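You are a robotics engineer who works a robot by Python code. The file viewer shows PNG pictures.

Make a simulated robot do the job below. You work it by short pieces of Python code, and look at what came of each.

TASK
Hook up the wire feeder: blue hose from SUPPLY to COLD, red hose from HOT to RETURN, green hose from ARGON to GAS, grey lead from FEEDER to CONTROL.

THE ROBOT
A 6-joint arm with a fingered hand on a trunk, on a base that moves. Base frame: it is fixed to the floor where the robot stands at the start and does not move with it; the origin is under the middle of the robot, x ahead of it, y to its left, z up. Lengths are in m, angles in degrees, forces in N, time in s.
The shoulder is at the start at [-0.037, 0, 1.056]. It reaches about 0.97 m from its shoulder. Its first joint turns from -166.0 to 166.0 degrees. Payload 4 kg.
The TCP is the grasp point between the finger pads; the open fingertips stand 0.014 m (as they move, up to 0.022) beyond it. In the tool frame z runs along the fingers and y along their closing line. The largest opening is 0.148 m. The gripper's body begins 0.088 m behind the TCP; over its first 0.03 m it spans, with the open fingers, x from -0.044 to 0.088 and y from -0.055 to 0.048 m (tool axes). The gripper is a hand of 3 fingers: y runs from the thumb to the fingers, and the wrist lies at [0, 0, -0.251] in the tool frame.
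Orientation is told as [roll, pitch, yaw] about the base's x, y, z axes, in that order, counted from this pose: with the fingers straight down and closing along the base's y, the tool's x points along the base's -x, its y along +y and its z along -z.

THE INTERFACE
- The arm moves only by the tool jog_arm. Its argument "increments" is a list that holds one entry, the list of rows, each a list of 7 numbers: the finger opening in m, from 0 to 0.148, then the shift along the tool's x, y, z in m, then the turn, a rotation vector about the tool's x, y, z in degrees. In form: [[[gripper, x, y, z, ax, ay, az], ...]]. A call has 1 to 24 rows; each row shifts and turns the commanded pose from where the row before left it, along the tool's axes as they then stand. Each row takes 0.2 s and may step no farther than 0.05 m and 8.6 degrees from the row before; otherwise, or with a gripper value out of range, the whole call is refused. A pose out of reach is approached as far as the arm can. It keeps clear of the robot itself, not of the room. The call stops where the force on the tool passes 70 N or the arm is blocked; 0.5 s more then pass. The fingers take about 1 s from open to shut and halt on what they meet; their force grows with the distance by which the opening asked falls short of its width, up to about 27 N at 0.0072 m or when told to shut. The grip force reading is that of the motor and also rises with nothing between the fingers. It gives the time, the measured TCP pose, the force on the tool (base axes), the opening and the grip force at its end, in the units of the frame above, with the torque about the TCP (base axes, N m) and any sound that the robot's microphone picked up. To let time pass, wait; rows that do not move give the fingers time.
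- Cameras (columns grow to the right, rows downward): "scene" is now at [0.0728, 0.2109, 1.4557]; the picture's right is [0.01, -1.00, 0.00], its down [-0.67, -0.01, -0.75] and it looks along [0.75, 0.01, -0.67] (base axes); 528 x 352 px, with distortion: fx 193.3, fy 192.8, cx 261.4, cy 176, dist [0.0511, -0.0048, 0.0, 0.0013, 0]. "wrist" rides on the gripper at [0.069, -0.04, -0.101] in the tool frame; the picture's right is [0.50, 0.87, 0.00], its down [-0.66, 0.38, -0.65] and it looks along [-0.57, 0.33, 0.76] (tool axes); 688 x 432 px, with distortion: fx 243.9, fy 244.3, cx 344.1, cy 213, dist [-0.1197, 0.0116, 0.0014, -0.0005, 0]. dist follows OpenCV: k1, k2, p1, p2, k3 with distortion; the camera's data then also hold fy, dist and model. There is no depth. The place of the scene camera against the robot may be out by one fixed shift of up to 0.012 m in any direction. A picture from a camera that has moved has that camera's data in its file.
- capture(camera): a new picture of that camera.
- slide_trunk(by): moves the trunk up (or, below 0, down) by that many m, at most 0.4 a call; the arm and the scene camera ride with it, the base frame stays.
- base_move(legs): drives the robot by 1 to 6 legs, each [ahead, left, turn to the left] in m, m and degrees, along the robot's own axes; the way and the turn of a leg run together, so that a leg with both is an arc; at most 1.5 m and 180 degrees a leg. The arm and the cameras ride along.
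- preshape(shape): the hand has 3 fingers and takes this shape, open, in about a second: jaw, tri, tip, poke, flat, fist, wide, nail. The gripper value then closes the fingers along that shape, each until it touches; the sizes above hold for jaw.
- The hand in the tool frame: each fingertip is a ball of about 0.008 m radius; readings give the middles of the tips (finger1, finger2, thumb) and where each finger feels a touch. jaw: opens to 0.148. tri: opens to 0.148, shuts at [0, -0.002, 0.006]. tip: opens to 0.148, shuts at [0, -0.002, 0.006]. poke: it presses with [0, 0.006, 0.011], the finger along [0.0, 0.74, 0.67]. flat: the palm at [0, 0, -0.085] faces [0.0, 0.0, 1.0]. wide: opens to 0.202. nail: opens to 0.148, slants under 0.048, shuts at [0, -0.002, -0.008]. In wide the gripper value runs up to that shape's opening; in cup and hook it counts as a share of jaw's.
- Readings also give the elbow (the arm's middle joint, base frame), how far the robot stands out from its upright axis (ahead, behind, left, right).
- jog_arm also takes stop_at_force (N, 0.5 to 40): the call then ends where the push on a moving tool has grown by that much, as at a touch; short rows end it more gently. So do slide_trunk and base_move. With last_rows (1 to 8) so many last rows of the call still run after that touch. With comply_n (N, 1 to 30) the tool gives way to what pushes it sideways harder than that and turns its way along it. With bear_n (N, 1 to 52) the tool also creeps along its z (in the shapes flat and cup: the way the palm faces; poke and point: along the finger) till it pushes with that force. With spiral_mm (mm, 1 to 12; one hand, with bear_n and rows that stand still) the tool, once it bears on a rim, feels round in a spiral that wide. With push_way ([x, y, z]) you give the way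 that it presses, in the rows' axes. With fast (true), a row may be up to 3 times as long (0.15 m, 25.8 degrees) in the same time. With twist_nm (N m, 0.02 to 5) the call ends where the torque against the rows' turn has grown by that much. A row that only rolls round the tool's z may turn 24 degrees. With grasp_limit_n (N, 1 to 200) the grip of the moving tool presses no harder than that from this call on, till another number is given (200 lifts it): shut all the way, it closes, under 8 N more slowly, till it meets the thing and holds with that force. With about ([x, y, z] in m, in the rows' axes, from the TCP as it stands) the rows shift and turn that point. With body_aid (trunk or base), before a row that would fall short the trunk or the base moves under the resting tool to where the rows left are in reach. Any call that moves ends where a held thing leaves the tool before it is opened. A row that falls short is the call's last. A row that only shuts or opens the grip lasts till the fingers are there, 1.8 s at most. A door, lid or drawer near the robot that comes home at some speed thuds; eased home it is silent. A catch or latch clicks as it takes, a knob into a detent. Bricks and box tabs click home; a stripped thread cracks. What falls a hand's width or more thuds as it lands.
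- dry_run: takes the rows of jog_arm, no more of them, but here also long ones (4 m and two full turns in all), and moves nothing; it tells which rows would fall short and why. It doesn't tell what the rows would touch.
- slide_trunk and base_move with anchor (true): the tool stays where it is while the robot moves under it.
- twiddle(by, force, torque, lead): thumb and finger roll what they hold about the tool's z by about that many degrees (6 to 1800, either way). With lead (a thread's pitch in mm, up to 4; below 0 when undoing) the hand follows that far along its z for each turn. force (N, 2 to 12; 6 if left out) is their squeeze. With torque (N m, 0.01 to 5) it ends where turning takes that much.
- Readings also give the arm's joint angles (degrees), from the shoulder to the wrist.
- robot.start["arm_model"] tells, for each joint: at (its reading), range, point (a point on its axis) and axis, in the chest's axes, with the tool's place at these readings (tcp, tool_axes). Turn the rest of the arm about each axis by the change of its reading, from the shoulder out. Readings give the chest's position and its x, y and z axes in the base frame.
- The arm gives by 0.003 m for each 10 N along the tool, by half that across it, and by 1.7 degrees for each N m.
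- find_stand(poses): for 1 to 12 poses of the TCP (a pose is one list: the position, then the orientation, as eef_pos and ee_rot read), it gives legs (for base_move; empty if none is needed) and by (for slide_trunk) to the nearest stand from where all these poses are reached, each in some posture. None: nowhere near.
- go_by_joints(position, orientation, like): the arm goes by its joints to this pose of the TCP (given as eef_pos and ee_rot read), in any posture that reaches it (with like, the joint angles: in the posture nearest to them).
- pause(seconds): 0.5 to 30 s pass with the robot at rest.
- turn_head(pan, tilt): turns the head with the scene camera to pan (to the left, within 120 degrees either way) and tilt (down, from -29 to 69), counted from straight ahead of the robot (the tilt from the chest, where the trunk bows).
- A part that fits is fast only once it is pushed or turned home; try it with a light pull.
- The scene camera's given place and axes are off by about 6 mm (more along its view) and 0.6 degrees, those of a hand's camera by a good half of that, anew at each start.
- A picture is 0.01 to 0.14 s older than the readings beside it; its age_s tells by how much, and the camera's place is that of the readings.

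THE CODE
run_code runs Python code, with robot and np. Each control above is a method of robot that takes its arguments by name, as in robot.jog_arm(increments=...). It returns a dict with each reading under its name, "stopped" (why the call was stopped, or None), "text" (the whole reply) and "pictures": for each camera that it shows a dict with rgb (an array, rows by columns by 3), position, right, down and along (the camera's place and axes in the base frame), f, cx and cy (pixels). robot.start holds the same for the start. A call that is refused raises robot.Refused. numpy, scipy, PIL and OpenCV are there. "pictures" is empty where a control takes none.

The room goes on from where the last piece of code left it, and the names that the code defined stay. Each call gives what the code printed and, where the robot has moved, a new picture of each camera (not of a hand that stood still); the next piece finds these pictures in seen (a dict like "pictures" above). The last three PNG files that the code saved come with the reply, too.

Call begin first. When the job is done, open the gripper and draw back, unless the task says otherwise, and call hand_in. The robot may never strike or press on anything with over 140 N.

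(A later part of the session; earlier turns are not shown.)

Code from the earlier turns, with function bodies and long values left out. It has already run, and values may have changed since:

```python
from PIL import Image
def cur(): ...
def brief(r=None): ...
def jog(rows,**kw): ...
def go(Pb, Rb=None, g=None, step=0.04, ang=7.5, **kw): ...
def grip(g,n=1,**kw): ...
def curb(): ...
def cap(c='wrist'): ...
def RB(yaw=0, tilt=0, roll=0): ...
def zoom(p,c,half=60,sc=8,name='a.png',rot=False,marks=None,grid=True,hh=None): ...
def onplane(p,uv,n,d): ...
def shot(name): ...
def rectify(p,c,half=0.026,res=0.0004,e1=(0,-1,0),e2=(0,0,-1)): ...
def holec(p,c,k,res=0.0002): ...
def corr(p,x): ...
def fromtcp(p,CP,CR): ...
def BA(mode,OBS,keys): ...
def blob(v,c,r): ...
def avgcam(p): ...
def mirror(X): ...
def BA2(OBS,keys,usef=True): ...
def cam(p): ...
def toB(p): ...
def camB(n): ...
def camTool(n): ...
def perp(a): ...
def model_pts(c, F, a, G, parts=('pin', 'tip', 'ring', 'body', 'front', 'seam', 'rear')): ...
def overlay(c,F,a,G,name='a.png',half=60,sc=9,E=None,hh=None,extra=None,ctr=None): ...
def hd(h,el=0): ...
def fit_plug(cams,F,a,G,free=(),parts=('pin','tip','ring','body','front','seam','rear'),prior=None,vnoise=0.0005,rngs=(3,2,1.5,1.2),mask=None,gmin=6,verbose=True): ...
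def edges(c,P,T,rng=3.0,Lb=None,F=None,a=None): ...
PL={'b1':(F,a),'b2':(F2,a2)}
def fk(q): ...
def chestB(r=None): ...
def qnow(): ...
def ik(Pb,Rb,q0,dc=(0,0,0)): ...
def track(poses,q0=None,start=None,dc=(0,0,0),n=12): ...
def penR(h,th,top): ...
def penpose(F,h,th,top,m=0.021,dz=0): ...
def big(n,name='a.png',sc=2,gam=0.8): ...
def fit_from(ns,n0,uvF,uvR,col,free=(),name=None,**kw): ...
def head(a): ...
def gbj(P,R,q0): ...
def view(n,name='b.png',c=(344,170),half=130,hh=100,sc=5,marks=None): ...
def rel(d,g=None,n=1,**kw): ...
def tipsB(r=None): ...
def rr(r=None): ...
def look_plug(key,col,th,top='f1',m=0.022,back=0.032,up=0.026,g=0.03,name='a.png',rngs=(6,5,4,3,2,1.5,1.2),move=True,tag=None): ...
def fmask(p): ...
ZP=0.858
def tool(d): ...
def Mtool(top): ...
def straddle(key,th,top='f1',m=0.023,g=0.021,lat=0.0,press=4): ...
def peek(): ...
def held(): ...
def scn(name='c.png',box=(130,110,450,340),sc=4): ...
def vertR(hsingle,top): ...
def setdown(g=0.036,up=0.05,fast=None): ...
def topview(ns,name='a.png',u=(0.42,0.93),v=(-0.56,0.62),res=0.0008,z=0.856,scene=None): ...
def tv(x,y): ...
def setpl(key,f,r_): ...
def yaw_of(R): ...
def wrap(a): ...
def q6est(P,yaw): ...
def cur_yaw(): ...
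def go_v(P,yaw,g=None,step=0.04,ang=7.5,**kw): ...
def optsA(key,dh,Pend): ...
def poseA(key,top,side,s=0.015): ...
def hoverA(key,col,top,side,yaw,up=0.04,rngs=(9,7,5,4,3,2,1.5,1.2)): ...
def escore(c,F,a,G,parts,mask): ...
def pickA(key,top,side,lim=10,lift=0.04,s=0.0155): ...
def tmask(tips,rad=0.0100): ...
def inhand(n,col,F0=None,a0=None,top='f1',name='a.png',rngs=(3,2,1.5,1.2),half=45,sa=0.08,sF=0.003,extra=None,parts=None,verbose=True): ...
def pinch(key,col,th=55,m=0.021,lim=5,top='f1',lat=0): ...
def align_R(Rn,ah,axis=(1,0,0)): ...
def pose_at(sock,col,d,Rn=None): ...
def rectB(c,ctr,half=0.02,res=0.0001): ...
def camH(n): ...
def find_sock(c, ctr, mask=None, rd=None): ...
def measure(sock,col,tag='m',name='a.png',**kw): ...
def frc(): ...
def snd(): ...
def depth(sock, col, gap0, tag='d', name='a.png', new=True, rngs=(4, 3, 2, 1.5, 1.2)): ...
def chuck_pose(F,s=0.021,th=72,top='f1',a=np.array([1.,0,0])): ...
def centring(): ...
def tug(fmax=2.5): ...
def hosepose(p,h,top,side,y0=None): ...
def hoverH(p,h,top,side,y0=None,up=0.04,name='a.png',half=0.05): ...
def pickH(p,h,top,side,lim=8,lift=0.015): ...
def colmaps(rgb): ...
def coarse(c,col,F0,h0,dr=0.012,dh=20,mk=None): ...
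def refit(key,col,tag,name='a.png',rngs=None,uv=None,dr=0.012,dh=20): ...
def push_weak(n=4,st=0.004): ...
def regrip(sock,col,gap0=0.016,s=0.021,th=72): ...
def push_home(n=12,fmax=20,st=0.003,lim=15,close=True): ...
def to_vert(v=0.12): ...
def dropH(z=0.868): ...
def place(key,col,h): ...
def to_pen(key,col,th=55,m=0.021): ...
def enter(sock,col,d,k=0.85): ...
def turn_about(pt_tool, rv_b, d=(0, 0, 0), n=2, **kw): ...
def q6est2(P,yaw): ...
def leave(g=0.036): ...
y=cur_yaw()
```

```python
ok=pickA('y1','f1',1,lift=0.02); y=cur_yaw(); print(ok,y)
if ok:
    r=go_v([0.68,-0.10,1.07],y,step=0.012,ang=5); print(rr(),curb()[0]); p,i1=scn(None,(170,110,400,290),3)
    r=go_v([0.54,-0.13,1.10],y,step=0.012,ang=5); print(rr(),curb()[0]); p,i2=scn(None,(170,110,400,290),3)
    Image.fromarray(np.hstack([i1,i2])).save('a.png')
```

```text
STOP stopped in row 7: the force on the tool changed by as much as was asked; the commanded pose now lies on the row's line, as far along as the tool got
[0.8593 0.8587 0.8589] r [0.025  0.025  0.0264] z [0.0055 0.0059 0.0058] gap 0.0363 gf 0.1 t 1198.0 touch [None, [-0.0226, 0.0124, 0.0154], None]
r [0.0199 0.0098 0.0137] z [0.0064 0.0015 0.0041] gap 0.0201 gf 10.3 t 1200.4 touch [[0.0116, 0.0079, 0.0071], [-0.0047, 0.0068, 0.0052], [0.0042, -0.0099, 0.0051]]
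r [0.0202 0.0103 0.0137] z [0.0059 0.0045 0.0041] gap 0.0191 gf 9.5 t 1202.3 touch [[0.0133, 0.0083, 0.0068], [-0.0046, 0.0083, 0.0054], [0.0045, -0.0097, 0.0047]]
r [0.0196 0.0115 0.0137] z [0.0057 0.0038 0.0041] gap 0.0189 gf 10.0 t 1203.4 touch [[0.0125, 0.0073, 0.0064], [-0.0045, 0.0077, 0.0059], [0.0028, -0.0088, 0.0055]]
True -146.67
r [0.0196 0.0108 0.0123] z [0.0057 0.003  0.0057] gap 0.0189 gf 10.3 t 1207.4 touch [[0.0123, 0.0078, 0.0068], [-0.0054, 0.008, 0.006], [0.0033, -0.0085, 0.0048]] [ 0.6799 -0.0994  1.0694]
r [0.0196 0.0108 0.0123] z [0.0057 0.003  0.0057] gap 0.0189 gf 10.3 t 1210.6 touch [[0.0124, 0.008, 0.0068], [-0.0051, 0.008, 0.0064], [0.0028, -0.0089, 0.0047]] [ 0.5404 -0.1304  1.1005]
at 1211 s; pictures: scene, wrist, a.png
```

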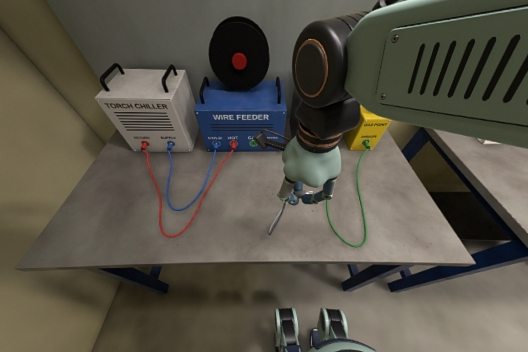

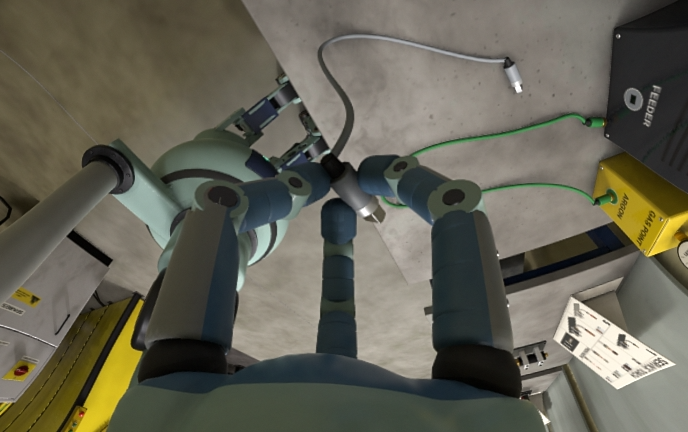

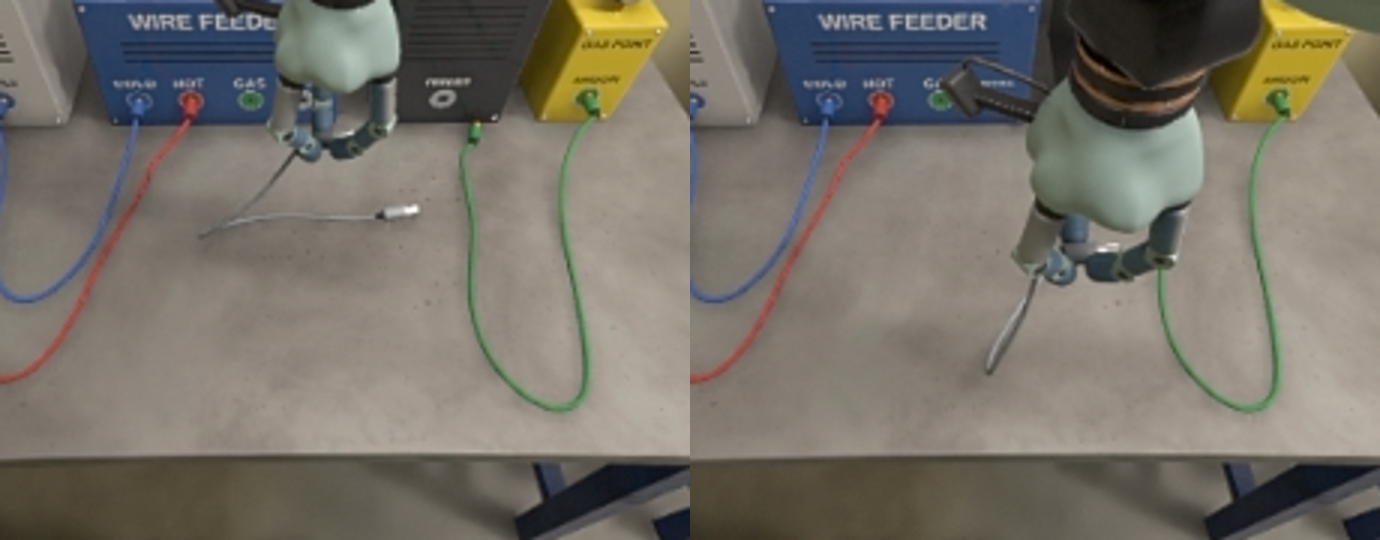

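```python
r=go_v([0.58,-0.20,1.09],y+20,step=0.012,ang=5); p,i1=scn(None,(170,110,400,290),2)
r=go_v([0.72,-0.14,1.01],y+55,step=0.012,ang=5); p,i2=scn(None,(170,110,400,290),2)
r=go_v([0.815,-0.125,0.90],y+80,step=0.012,ang=5); print(rr()); p,i3=scn(None,(170,110,400,290),2)
Image.fromarray(np.hstack([i1,i2,i3])).save('a.png')
```

```text
r [0.0199 0.0108 0.0123] z [0.0047 0.003  0.0057] gap 0.0189 gf 10.4 t 1219.3 touch [[0.0123, 0.0078, 0.0071], [-0.0051, 0.0082, 0.0062], [0.0031, -0.0089, 0.0054]]
at 1220 s; pictures: scene, wrist, a.png
```

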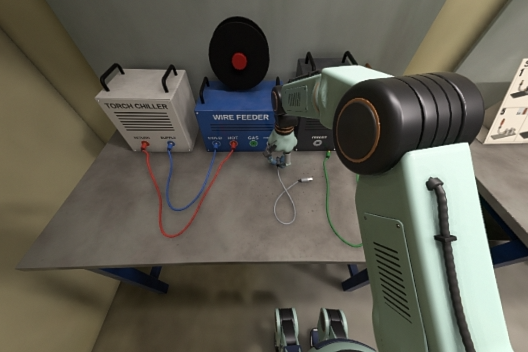

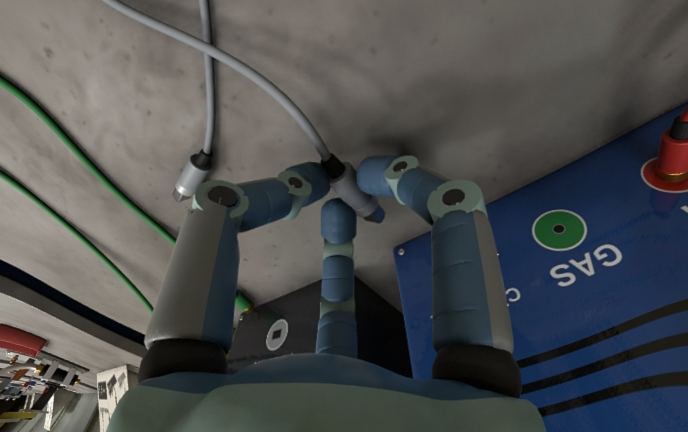

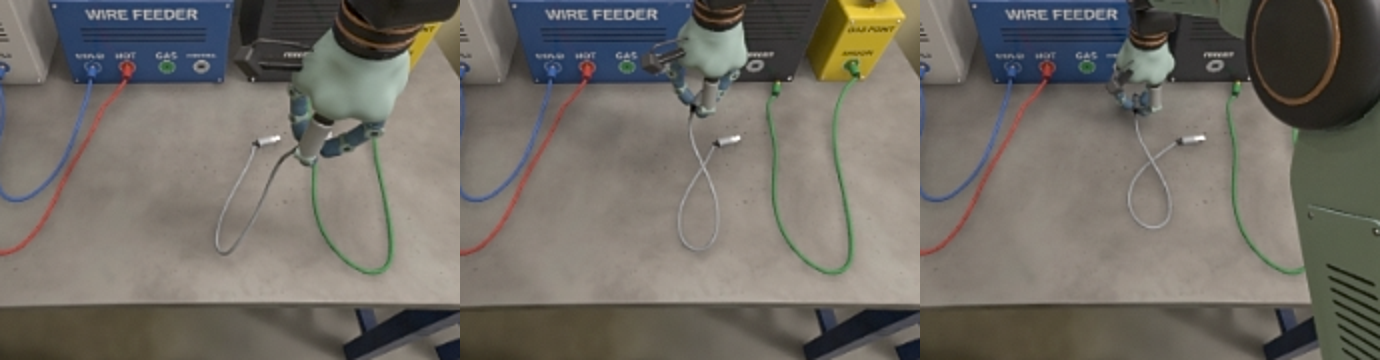

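```python
r=go_v([0.83,-0.19,0.885],y+70,step=0.012,ang=5); setdown()
r=go_v([0.72,-0.2,0.99],-30,g=0.148); shot('t1'); topview(['t1'],u=(0.55,0.93),v=(-0.5,0.1),res=0.0005)
```

```text
STOP stopped in row 7: the force on the tool changed by as much as was asked; the commanded pose now lies on the row's line, as far along as the tool got
r [0.0199 0.0108 0.0138] z [0.0047 0.003  0.0049] gap 0.0191 gf 10.1 t 1224.2 touch [[0.0116, 0.0066, 0.0065], [-0.0047, 0.0077, 0.0063], [0.0029, -0.0089, 0.0052]]
at 1230 s; pictures: scene, wrist, a.png
```

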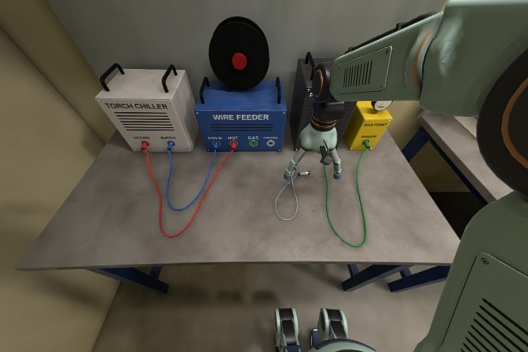

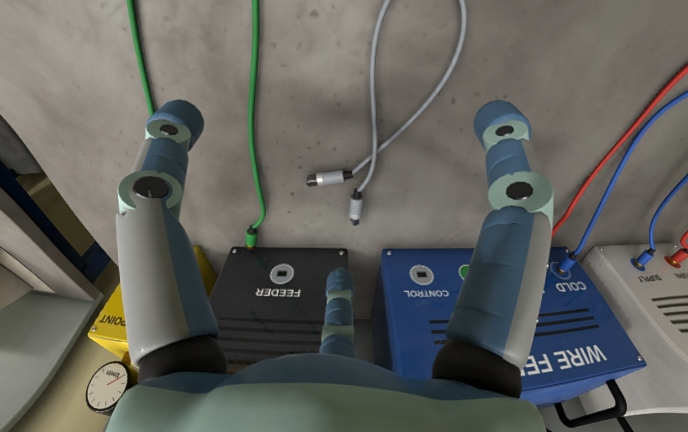

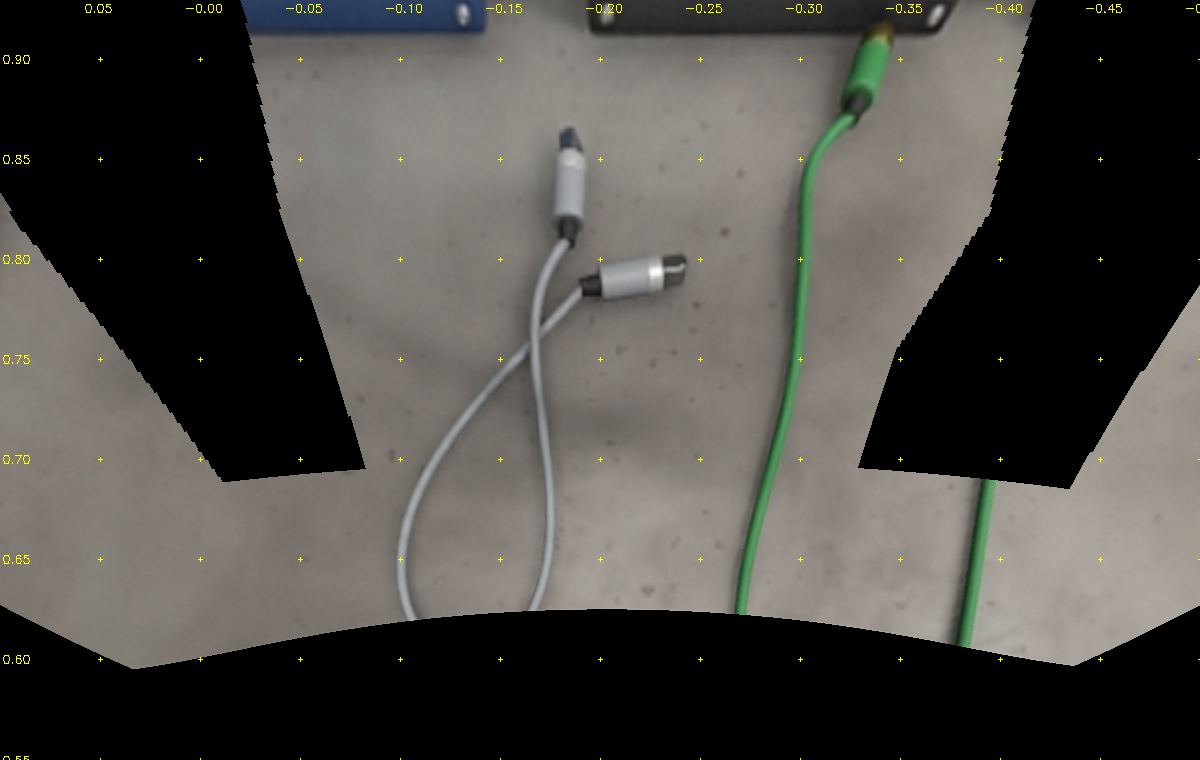

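```python
hoverH((0.775,-0.2995),-3,'f2',1,y0=-30) if False else hoverH((0.775,-0.2995),-3,'th',-1,y0=0)
```

```text
at 1233 s; pictures: scene, wrist, a.png
```

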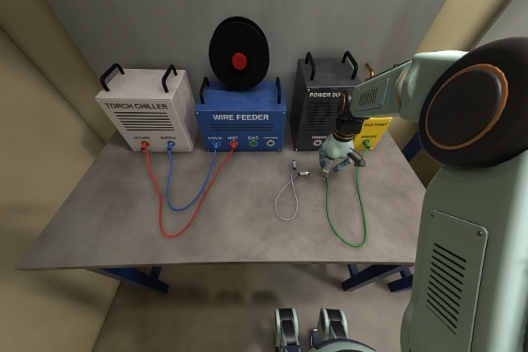

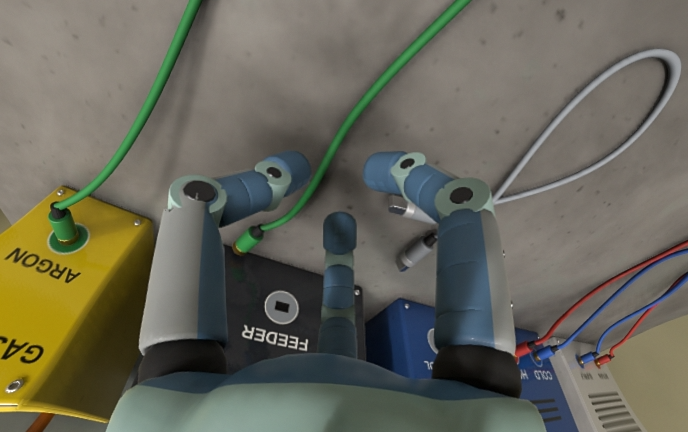

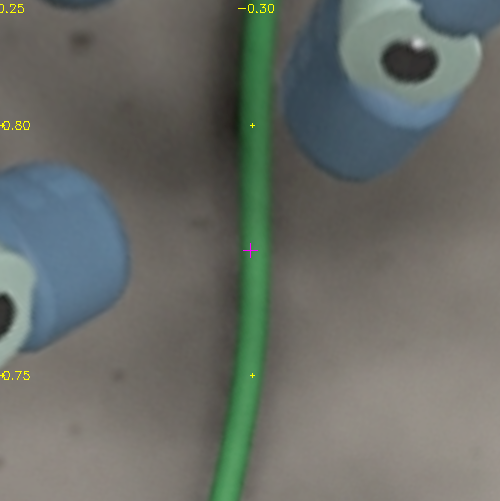

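```python
ok=pickH((0.775,-0.3005),-2,'th',-1,lim=7,lift=0.008); y=cur_yaw()
r=go_v([0.705,-0.29,0.875],y,step=0.01,ang=4)
dropH(); r=go_v([0.74,-0.30,0.97],-30,g=0.148); shot('t1'); topview(['t1'],u=(0.62,0.93),v=(-0.52,-0.1),res=0.0004)
```

```text
STOP stopped in row 6: the force on the tool changed by as much as was asked; the commanded pose now lies on the row's line, as far along as the tool got
[0.8603 0.859  0.8592] r [0.0241 0.0245 0.025 ] z [0.0054 0.0065 0.0064] gap 0.0335 gf 0.1 t 1236.2 touch None
r [0.0089 0.0076 0.0085] z [0.0072 0.0053 0.0062] gap 0.0001 gf 6.7 t 1238.8 touch None
r [0.008  0.0075 0.0085] z [0.0074 0.0039 0.0062] gap 0.0001 gf 7.2 t 1240.6 touch None
at 1248 s; pictures: scene, wrist, a.png
```

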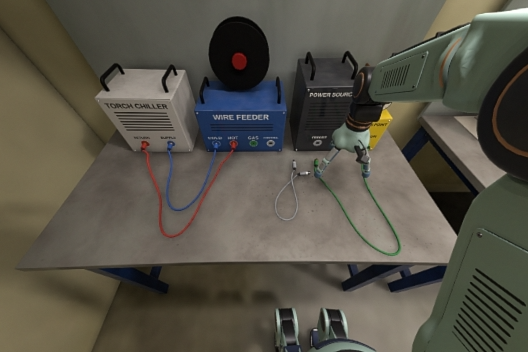

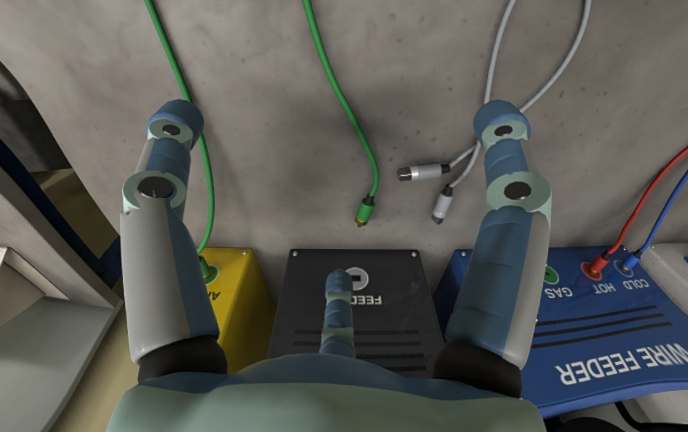

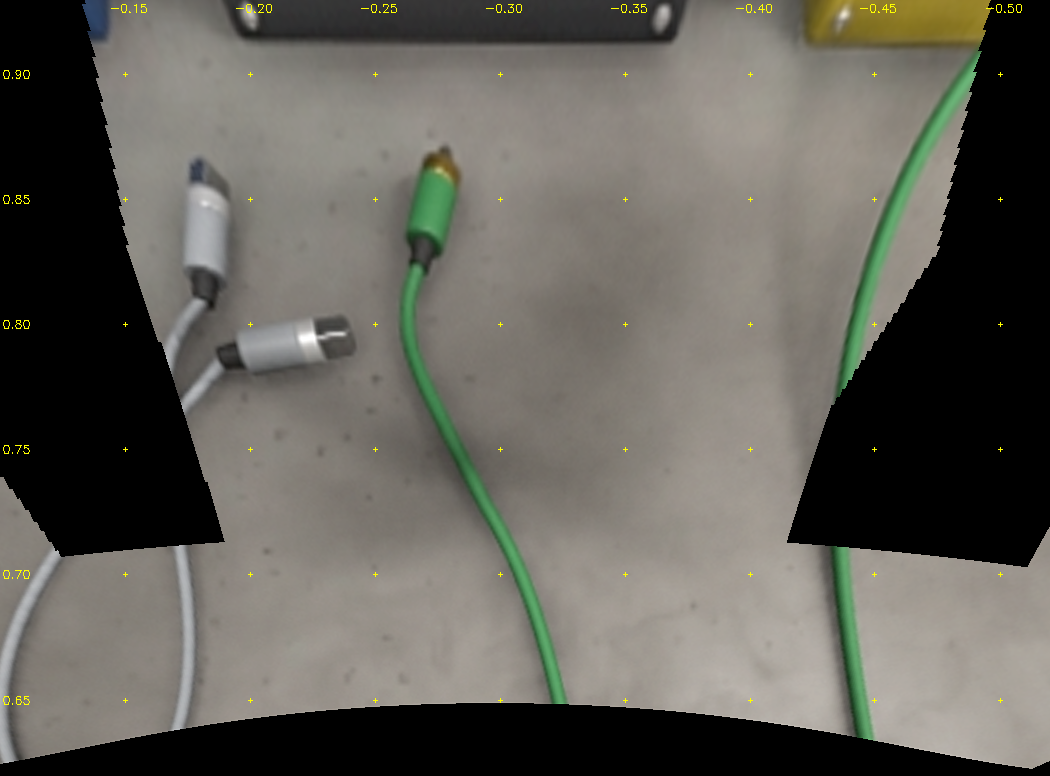

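```python
hoverH((0.73,-0.293),27,'th',-1,y0=0,name='b.png')
```

```text
at 1251 s; pictures: scene, wrist, b.png
```

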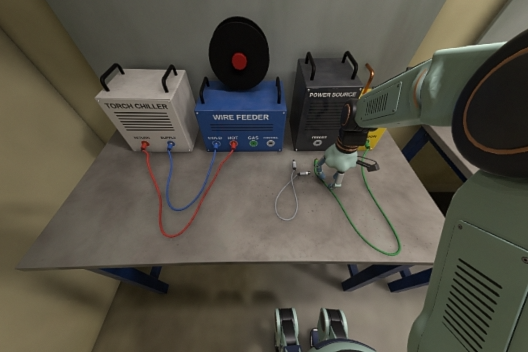

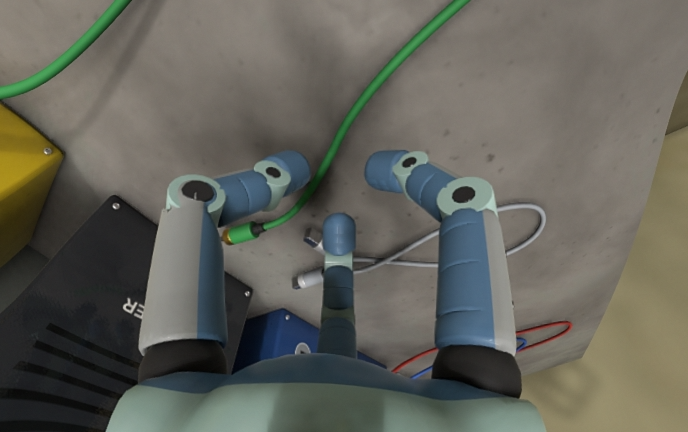

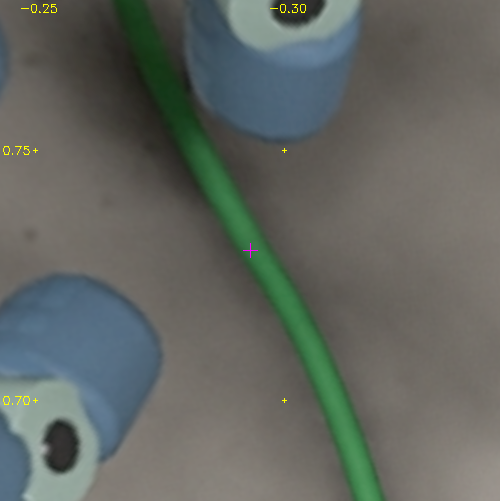

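```python
ok=pickH((0.73,-0.2942),30,'th',-1,lim=7,lift=0.008); y=cur_yaw()
r=go_v([0.675,-0.315,0.875],y-8,step=0.01,ang=4)
dropH(); r=go_v([0.74,-0.30,0.97],-30,g=0.148); shot('t1'); topview(['t1'],u=(0.62,0.93),v=(-0.52,-0.1),res=0.0004)
```

```text
STOP stopped in row 7: the force on the tool changed by as much as was asked; the commanded pose now lies on the row's line, as far along as the tool got
[0.859  0.8593 0.8583] r [0.0253 0.0241 0.0255] z [0.0059 0.0055 0.0067] gap 0.0350 gf 0.0 t 1254.7 touch [None, [-0.02, 0.0129, 0.0149], None]
r [0.0078 0.0066 0.0106] z [0.0078 0.0054 0.0078] gap 0.0002 gf 7.0 t 1257.5 touch [[0.0049, 0.0054, 0.0165], None, None]
r [0.0078 0.0066 0.0106] z [0.0078 0.0054 0.0078] gap 0.0002 gf 6.9 t 1259.2 touch None
at 1267 s; pictures: scene, wrist, a.png
```

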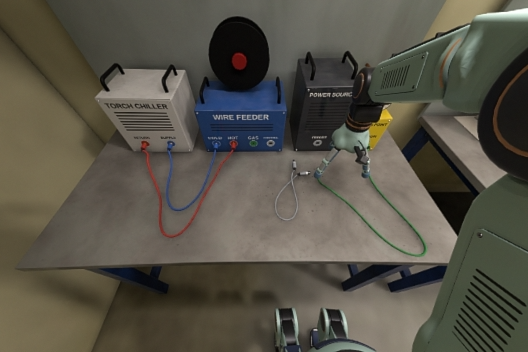

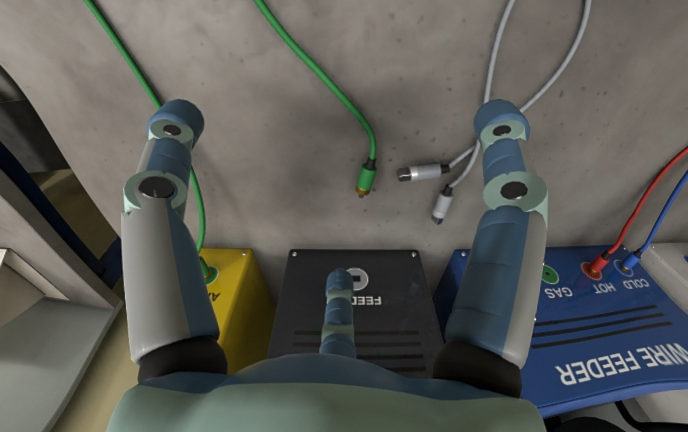

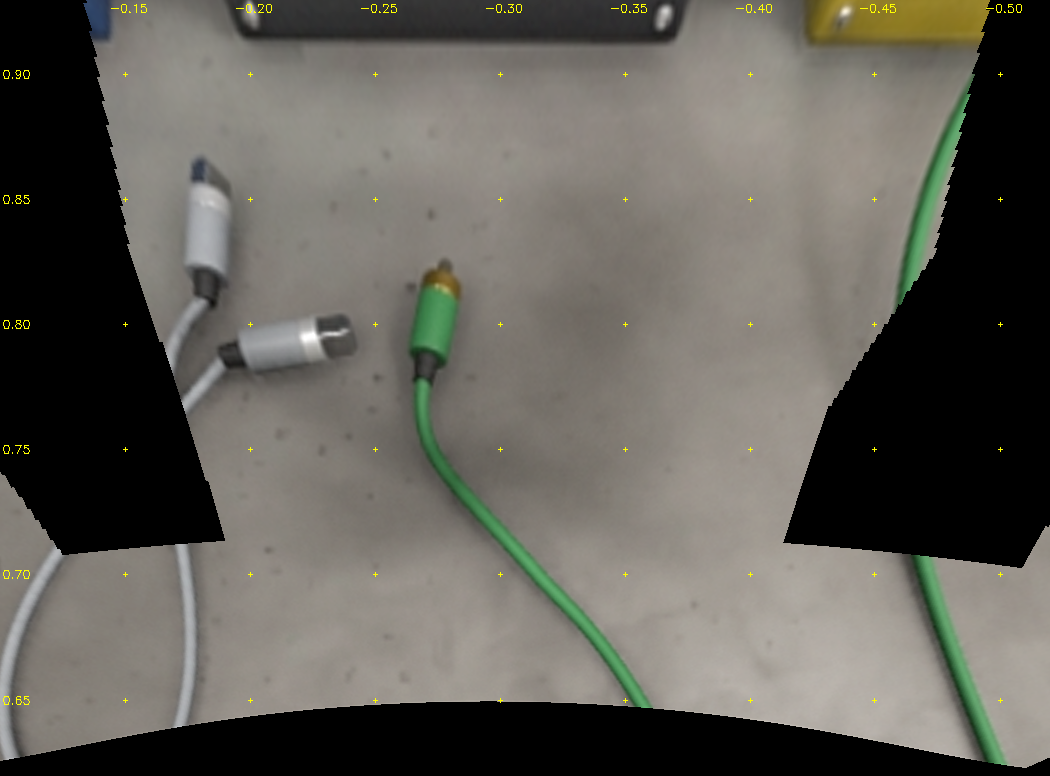

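```python
setpl('g2',(442,275),(429,355)); print(optsA('g2',20,[0.8,-0.03]))
tag=hoverA('g2','green','f1',1,-70)
```

```text
g2 [ 0.82   -0.2768  0.858 ] -9
[('th', 1, -189, array([ 96., 100.])), ('th', -1, -9, array([-84., -80.])), ('f1', 1, -69, array([-24., -20.])), ('f1', -1, -249, array([156., 160.])), ('f2', 1, 51, array([-144., -140.])), ('f2', -1, -129, array([36., 40.]))]
 coarse 90.8 [ 0.816  -0.2768  0.858 ] -9
g2 F [ 0.8153 -0.2773  0.858 ] head -10.5 score 18.4
at 1270 s; pictures: scene, wrist, a.png
```

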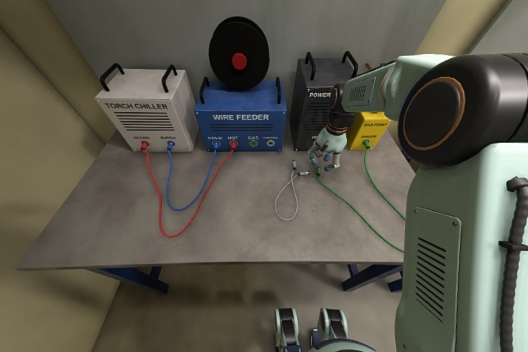

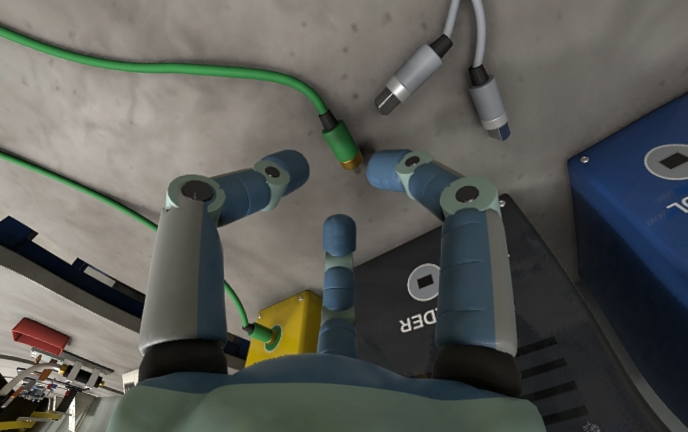

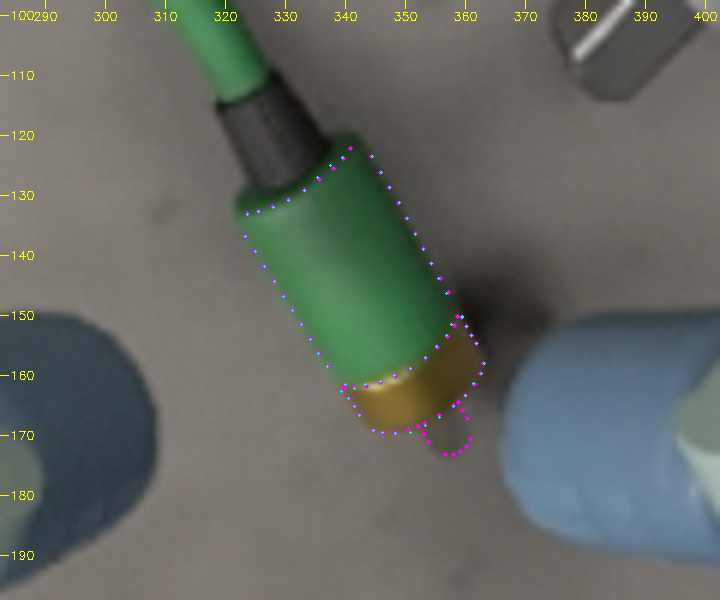

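```python
ok=pickA('g2','f1',1,lift=0.025); y=cur_yaw(); print(ok,y); ii=[]
if ok:
    for P_,dy in(([0.68,-0.22,0.895],20),([0.555,-0.14,0.89],50),([0.545,0.0,0.885],55)):
        r=go_v(P_,y+dy,step=0.012,ang=5); print(rr(),frc()); ii.append(scn(None,(200,110,460,290),2)[1])
        if not held(): break
    Image.fromarray(np.hstack(ii)).save('a.png')
```

```text
STOP stopped in row 7: the force on the tool changed by as much as was asked; the commanded pose now lies on the row's line, as far along as the tool got
[0.8589 0.8587 0.8584] r [0.0257 0.0258 0.0263] z [0.0053 0.0054 0.0058] gap 0.0363 gf 0.1 t 1273.4 touch [[0.0206, 0.0122, 0.0146], [-0.0207, 0.0122, 0.0151], None]
r [0.0196 0.0106 0.0148] z [0.0066 0.0033 0.0053] gap 0.0197 gf 9.9 t 1274.9 touch [[0.0116, 0.0075, 0.0059], [-0.0062, 0.0057, 0.004], [0.0038, -0.011, 0.0059]]
r [0.0199 0.0101 0.0152] z [0.0059 0.0034 0.0036] gap 0.0206 gf 9.8 t 1276.7 touch [[0.0127, 0.0075, 0.0066], [-0.0039, 0.0077, 0.0049], [0.003, -0.0111, 0.0059]]
r [0.0199 0.0104 0.0152] z [0.0059 0.0042 0.0036] gap 0.0206 gf 10.2 t 1277.9 touch [[0.0125, 0.0069, 0.008], [-0.0042, 0.0079, 0.0052], [0.0033, -0.0108, 0.0043]]
True -70.26965093290906
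r [0.0193 0.0129 0.0164] z [0.0048 0.0035 0.0037] gap 0.0225 gf 6.8 t 1280.8 touch [[0.0127, 0.0079, 0.0063], [-0.0062, 0.0079, 0.0052], [0.0034, -0.0114, 0.0055]] [-0.5 -0.6 -0.4]
r [0.0189 0.0127 0.0167] z [0.0059 0.0039 0.0047] gap 0.0204 gf 6.7 t 1283.8 touch [[0.0118, 0.0065, 0.0067], [-0.006, 0.0082, 0.0059], [0.0025, -0.0112, 0.0061]] [-0.3 -0.  -0.3]
r [0.0189 0.0127 0.0158] z [0.0059 0.0039 0.0043] gap 0.0221 gf 7.2 t 1286.6 touch [[0.012, 0.0069, 0.0064], [-0.006, 0.0084, 0.0047], [0.003, -0.011, 0.0047]] [-0.2 -0.3 -0.2]
at 1287 s; pictures: scene, wrist, a.png
```

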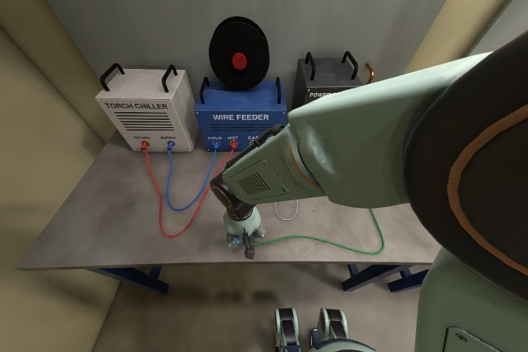

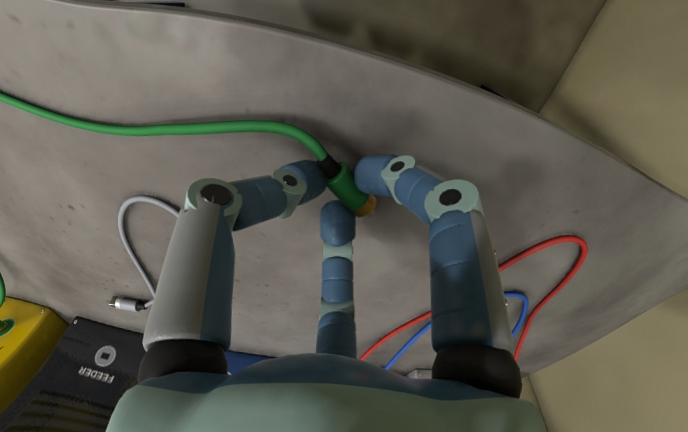

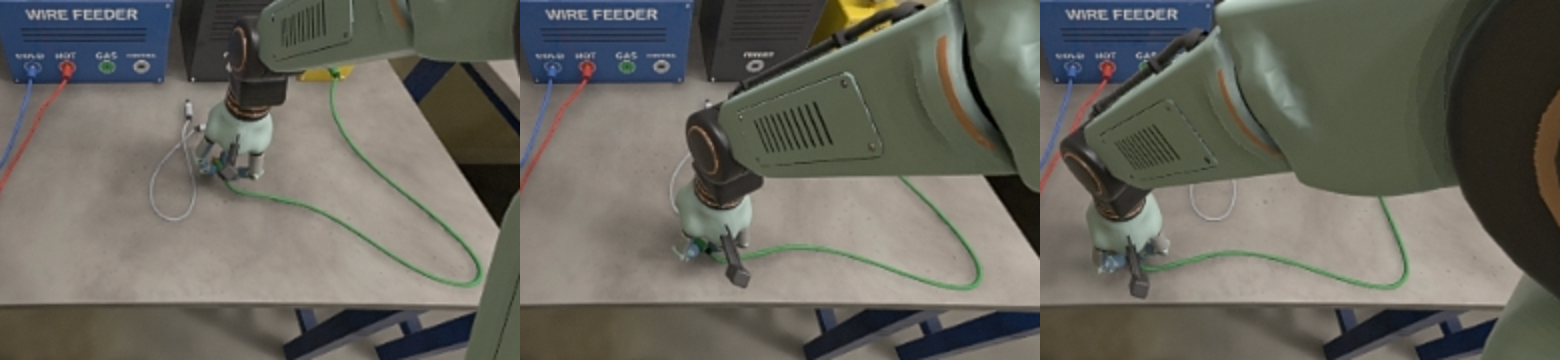

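```python
place('g2','green',45)
r=go_v([0.62,-0.15,0.99],-30,g=0.148); shot('t1'); r=go_v([0.76,-0.2,0.96],-30,g=0.148); shot('t2'); topview(['t1','t2'],u=(0.48,0.93),v=(-0.52,0.1),res=0.0005)
```

```text
STOP stopped in row 8: the force on the tool changed by as much as was asked; the commanded pose now lies on the row's line, as far along as the tool got
r [0.0192 0.0123 0.0162] z [0.0062 0.0037 0.0048] gap 0.0207 gf 8.3 t 1289.5 touch [[0.0118, 0.0053, 0.0066], [-0.0064, 0.0084, 0.0054], [0.0031, -0.0114, 0.0047]]
 coarse 88.7 [0.5513 0.019  0.858 ] 57
g2 F [0.5511 0.0182 0.8585] head 55.0 score 18.4
at 1297 s; pictures: scene, wrist, b.png, a.png
```

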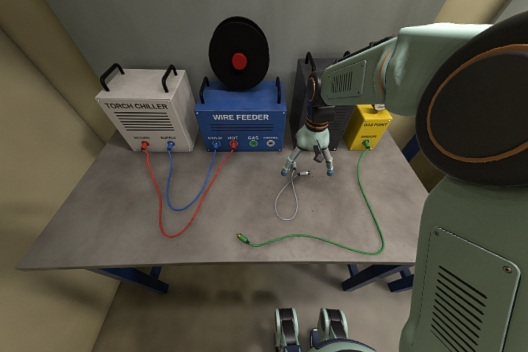

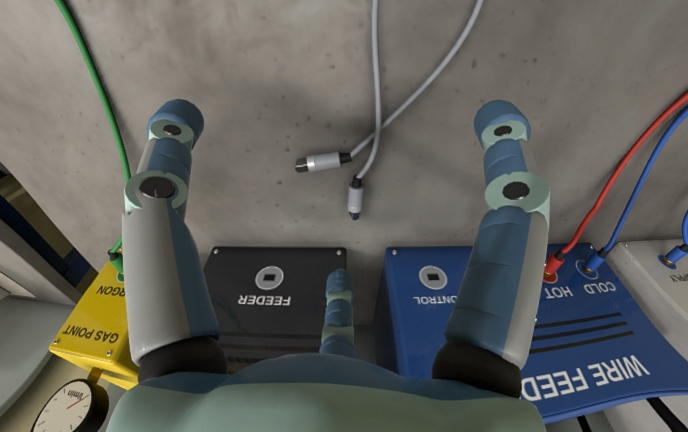

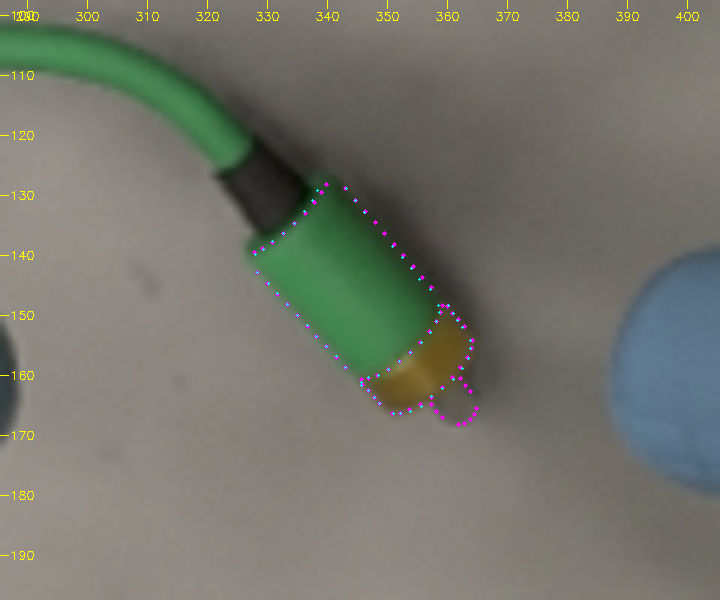

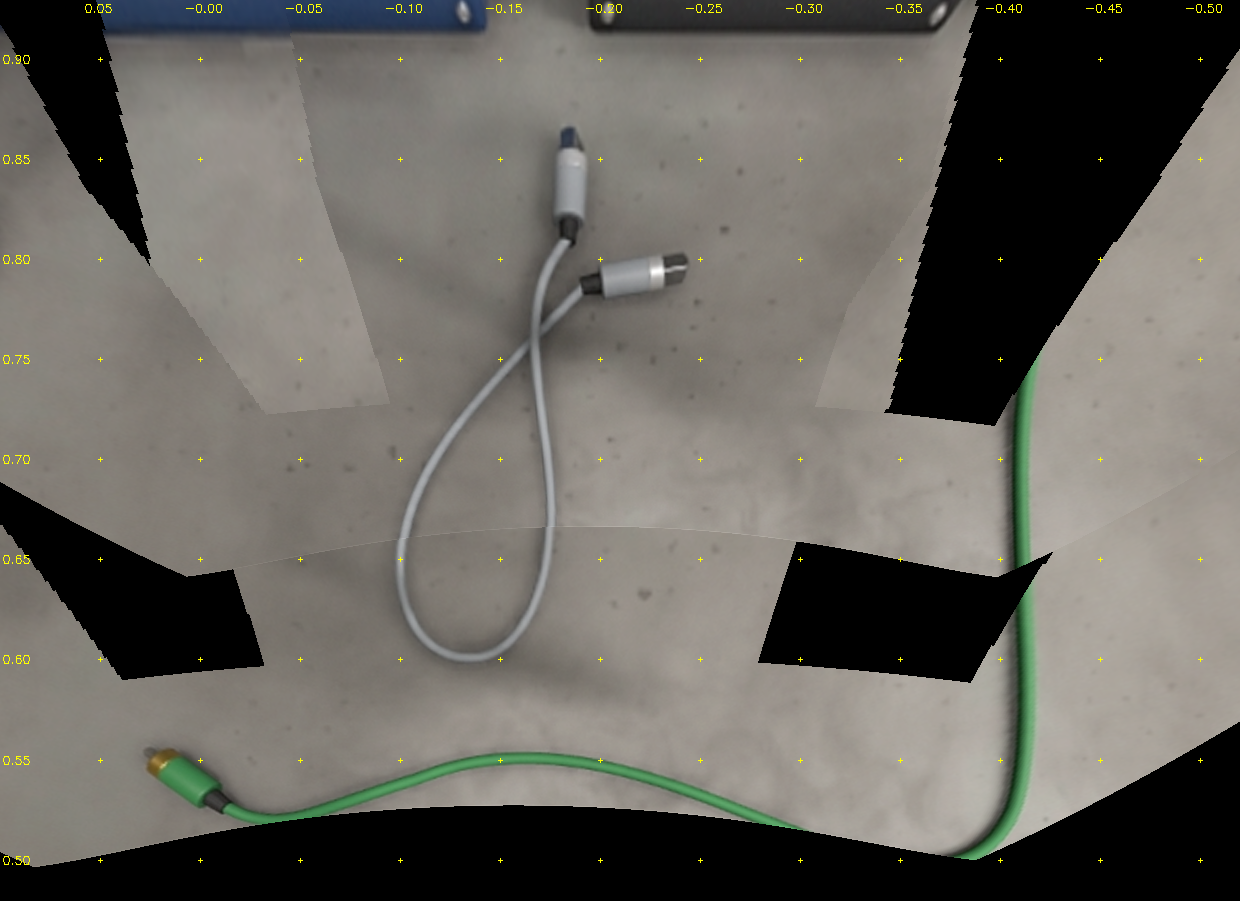

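```python
setpl('y1',(571,156),(569,222)); setpl('y2',(662,271),(602,281))
tag=hoverA('y1','grey','th',-1,0,rngs=(6,5,4,3,2,1.5,1.2))
```

```text
y1 [ 0.852  -0.1855  0.858 ] -2
y2 [ 0.7945 -0.231   0.858 ] -81
y1 F [ 0.8483 -0.185   0.858 ] head -2.5 score 23.5
at 1300 s; pictures: scene, wrist, a.png
```

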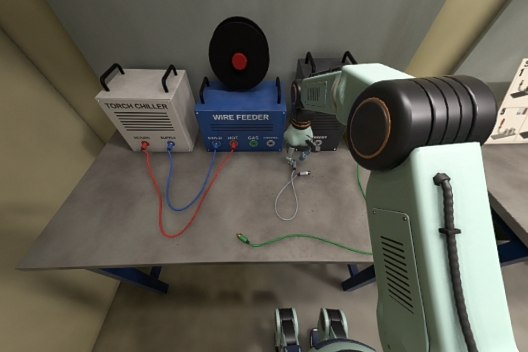

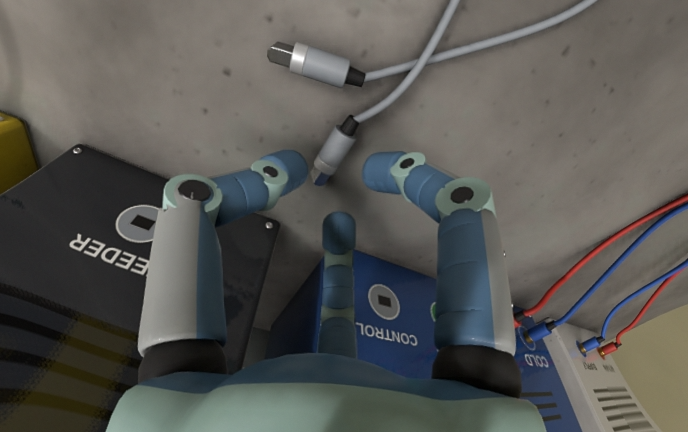

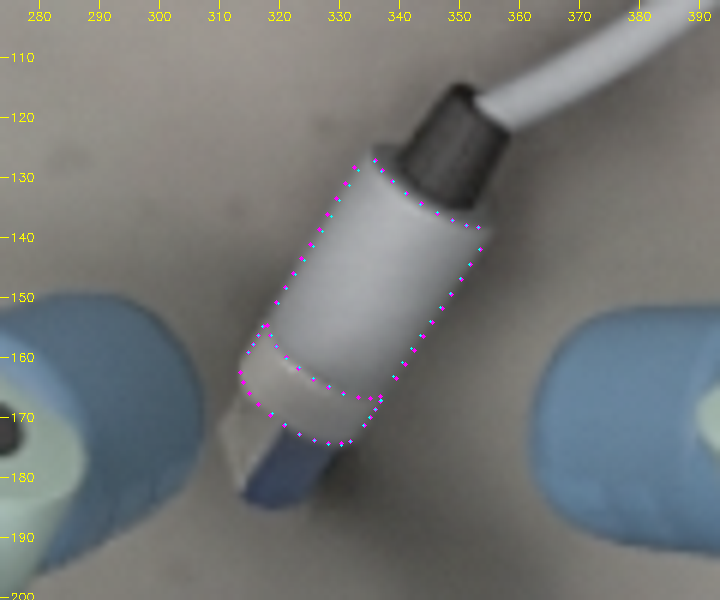

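```python
ok=pickA('y1','th',-1,lift=0.05); y=cur_yaw(); print(ok,y); ii=[]
if ok:
    for P_,dy in(([0.79,-0.28,0.925],-15),([0.70,-0.37,0.90],-35),([0.67,-0.385,0.89],-45),([0.80,-0.32,0.885],-15)):
        r=go_v(P_,y+dy,step=0.012,ang=5); print(rr(),frc()); ii.append(scn(None,(230,130,410,270),2)[1])
        if not held(): break
    Image.fromarray(np.hstack(ii)).save('a.png')
```

```text
STOP stopped in row 7: the force on the tool changed by as much as was asked; the commanded pose now lies on the row's line, as far along as the tool got
[0.8593 0.8585 0.859 ] r [0.0255 0.0258 0.0253] z [0.0059 0.0066 0.006 ] gap 0.0353 gf 0.0 t 1303.6 touch [None, [-0.0246, 0.0082, 0.014], None]
r [0.0118 0.0165 0.0193] z [0.0041 0.0052 0.0051] gap 0.0214 gf 10.3 t 1305.8 touch [[0.0104, 0.0013, 0.0053], [-0.011, 0.0022, 0.0048], [0.0001, -0.0148, 0.0077]]
r [0.0132 0.0165 0.0193] z [0.0044 0.0052 0.0051] gap 0.0209 gf 7.1 t 1307.5 touch [[0.0118, 0.0002, 0.0054], [-0.0102, 0.0034, 0.0066], [0.0012, -0.0143, 0.0071]]
r [0.0132 0.0165 0.0193] z [0.0044 0.0052 0.0051] gap 0.0209 gf 6.7 t 1308.7 touch [[0.0115, 0.0016, 0.0045], [-0.0101, 0.0033, 0.0058], [0.0011, -0.0139, 0.0068]]
True -2.371047204994369
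r [0.0132 0.0165 0.0193] z [0.0044 0.0052 0.0051] gap 0.0209 gf 7.3 t 1311.1 touch [[0.0117, 0.0014, 0.0067], [-0.0106, 0.0033, 0.0059], [0.0009, -0.014, 0.0061]] [-0.3 -0.4  0.3]
r [0.0131 0.0165 0.0193] z [0.0051 0.0052 0.0051] gap 0.0209 gf 7.2 t 1314.1 touch [[0.0107, 0.0005, 0.0053], [-0.0107, 0.0037, 0.0053], [0.0007, -0.0143, 0.0066]] [ 0.1 -0.3 -1.2]
r [0.0131 0.0165 0.0193] z [0.0051 0.0052 0.0051] gap 0.0209 gf 6.3 t 1315.2 touch [[0.0114, 0.0009, 0.0058], [-0.0114, 0.0029, 0.0059], [0.0011, -0.0138, 0.0074]] [ 1.2 -0.1 -0.5]
r [0.0131 0.0165 0.0193] z [0.0051 0.0052 0.0051] gap 0.0214 gf 7.4 t 1318.2 touch [[0.0115, 0.0012, 0.0062], [-0.0113, 0.0042, 0.0039], [0.0011, -0.0136, 0.0072]] [-0.1 -0.5 -0.4]
at 1318 s; pictures: scene, wrist, a.png
```

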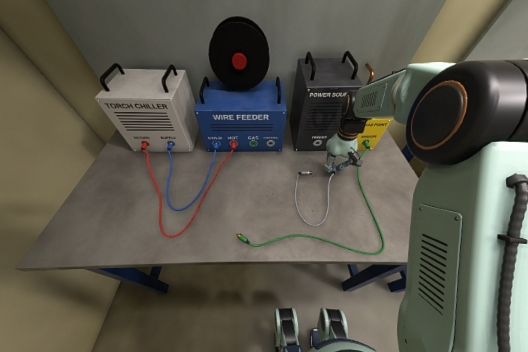

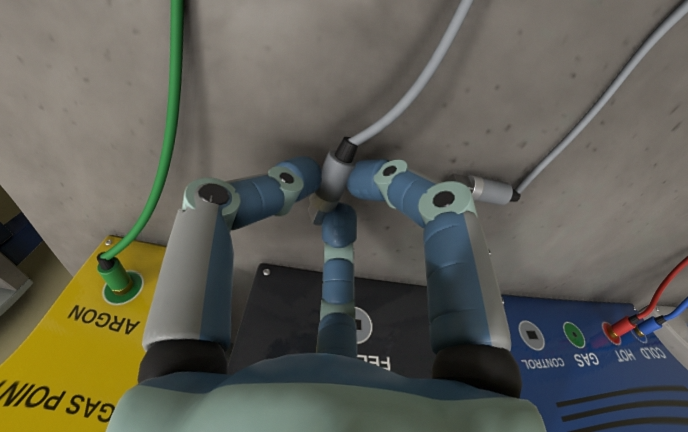

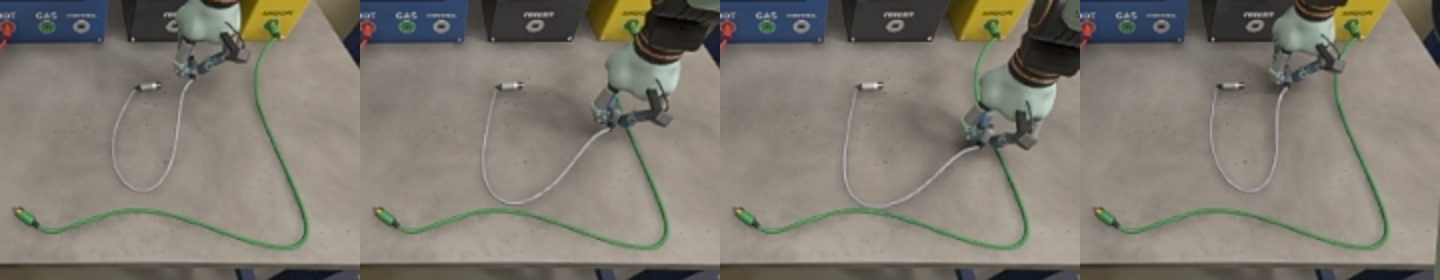

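```python
r=go_v([0.825,-0.305,0.88],y-12,step=0.012,ang=5); P=curb()[0]; setdown(); PL['y1']=(np.array([P[0],P[1],ZP])+0.0155*hd(-14)+0.0065*hd(-104),hd(-14))
print(optsA('g2',-40,[0.8,-0.03]))
tag=hoverA('g2','green','f1',1,-5)
```

```text
STOP stopped in row 8: the force on the tool changed by as much as was asked; the commanded pose now lies on the row's line, as far along as the tool got
r [0.0137 0.0165 0.0181] z [0.005  0.0052 0.0051] gap 0.0214 gf 8.2 t 1322.6 touch [[0.0122, 0.0011, 0.0044], [-0.0117, 0.0037, 0.0045], [0.0007, -0.0129, 0.0055]]
[('th', 1, -125, array([74., 95.])), ('th', -1, 55, array([-106.,  -85.])), ('f1', 1, -5, array([-46., -25.])), ('f1', -1, -185, array([134., 155.])), ('f2', -1, -65, array([14., 35.]))]
 coarse 90.4 [0.5502 0.0177 0.858 ] 59
g2 F [0.55   0.0173 0.8582] head 55.1 score 14.2
at 1330 s; pictures: scene, wrist, a.png
```

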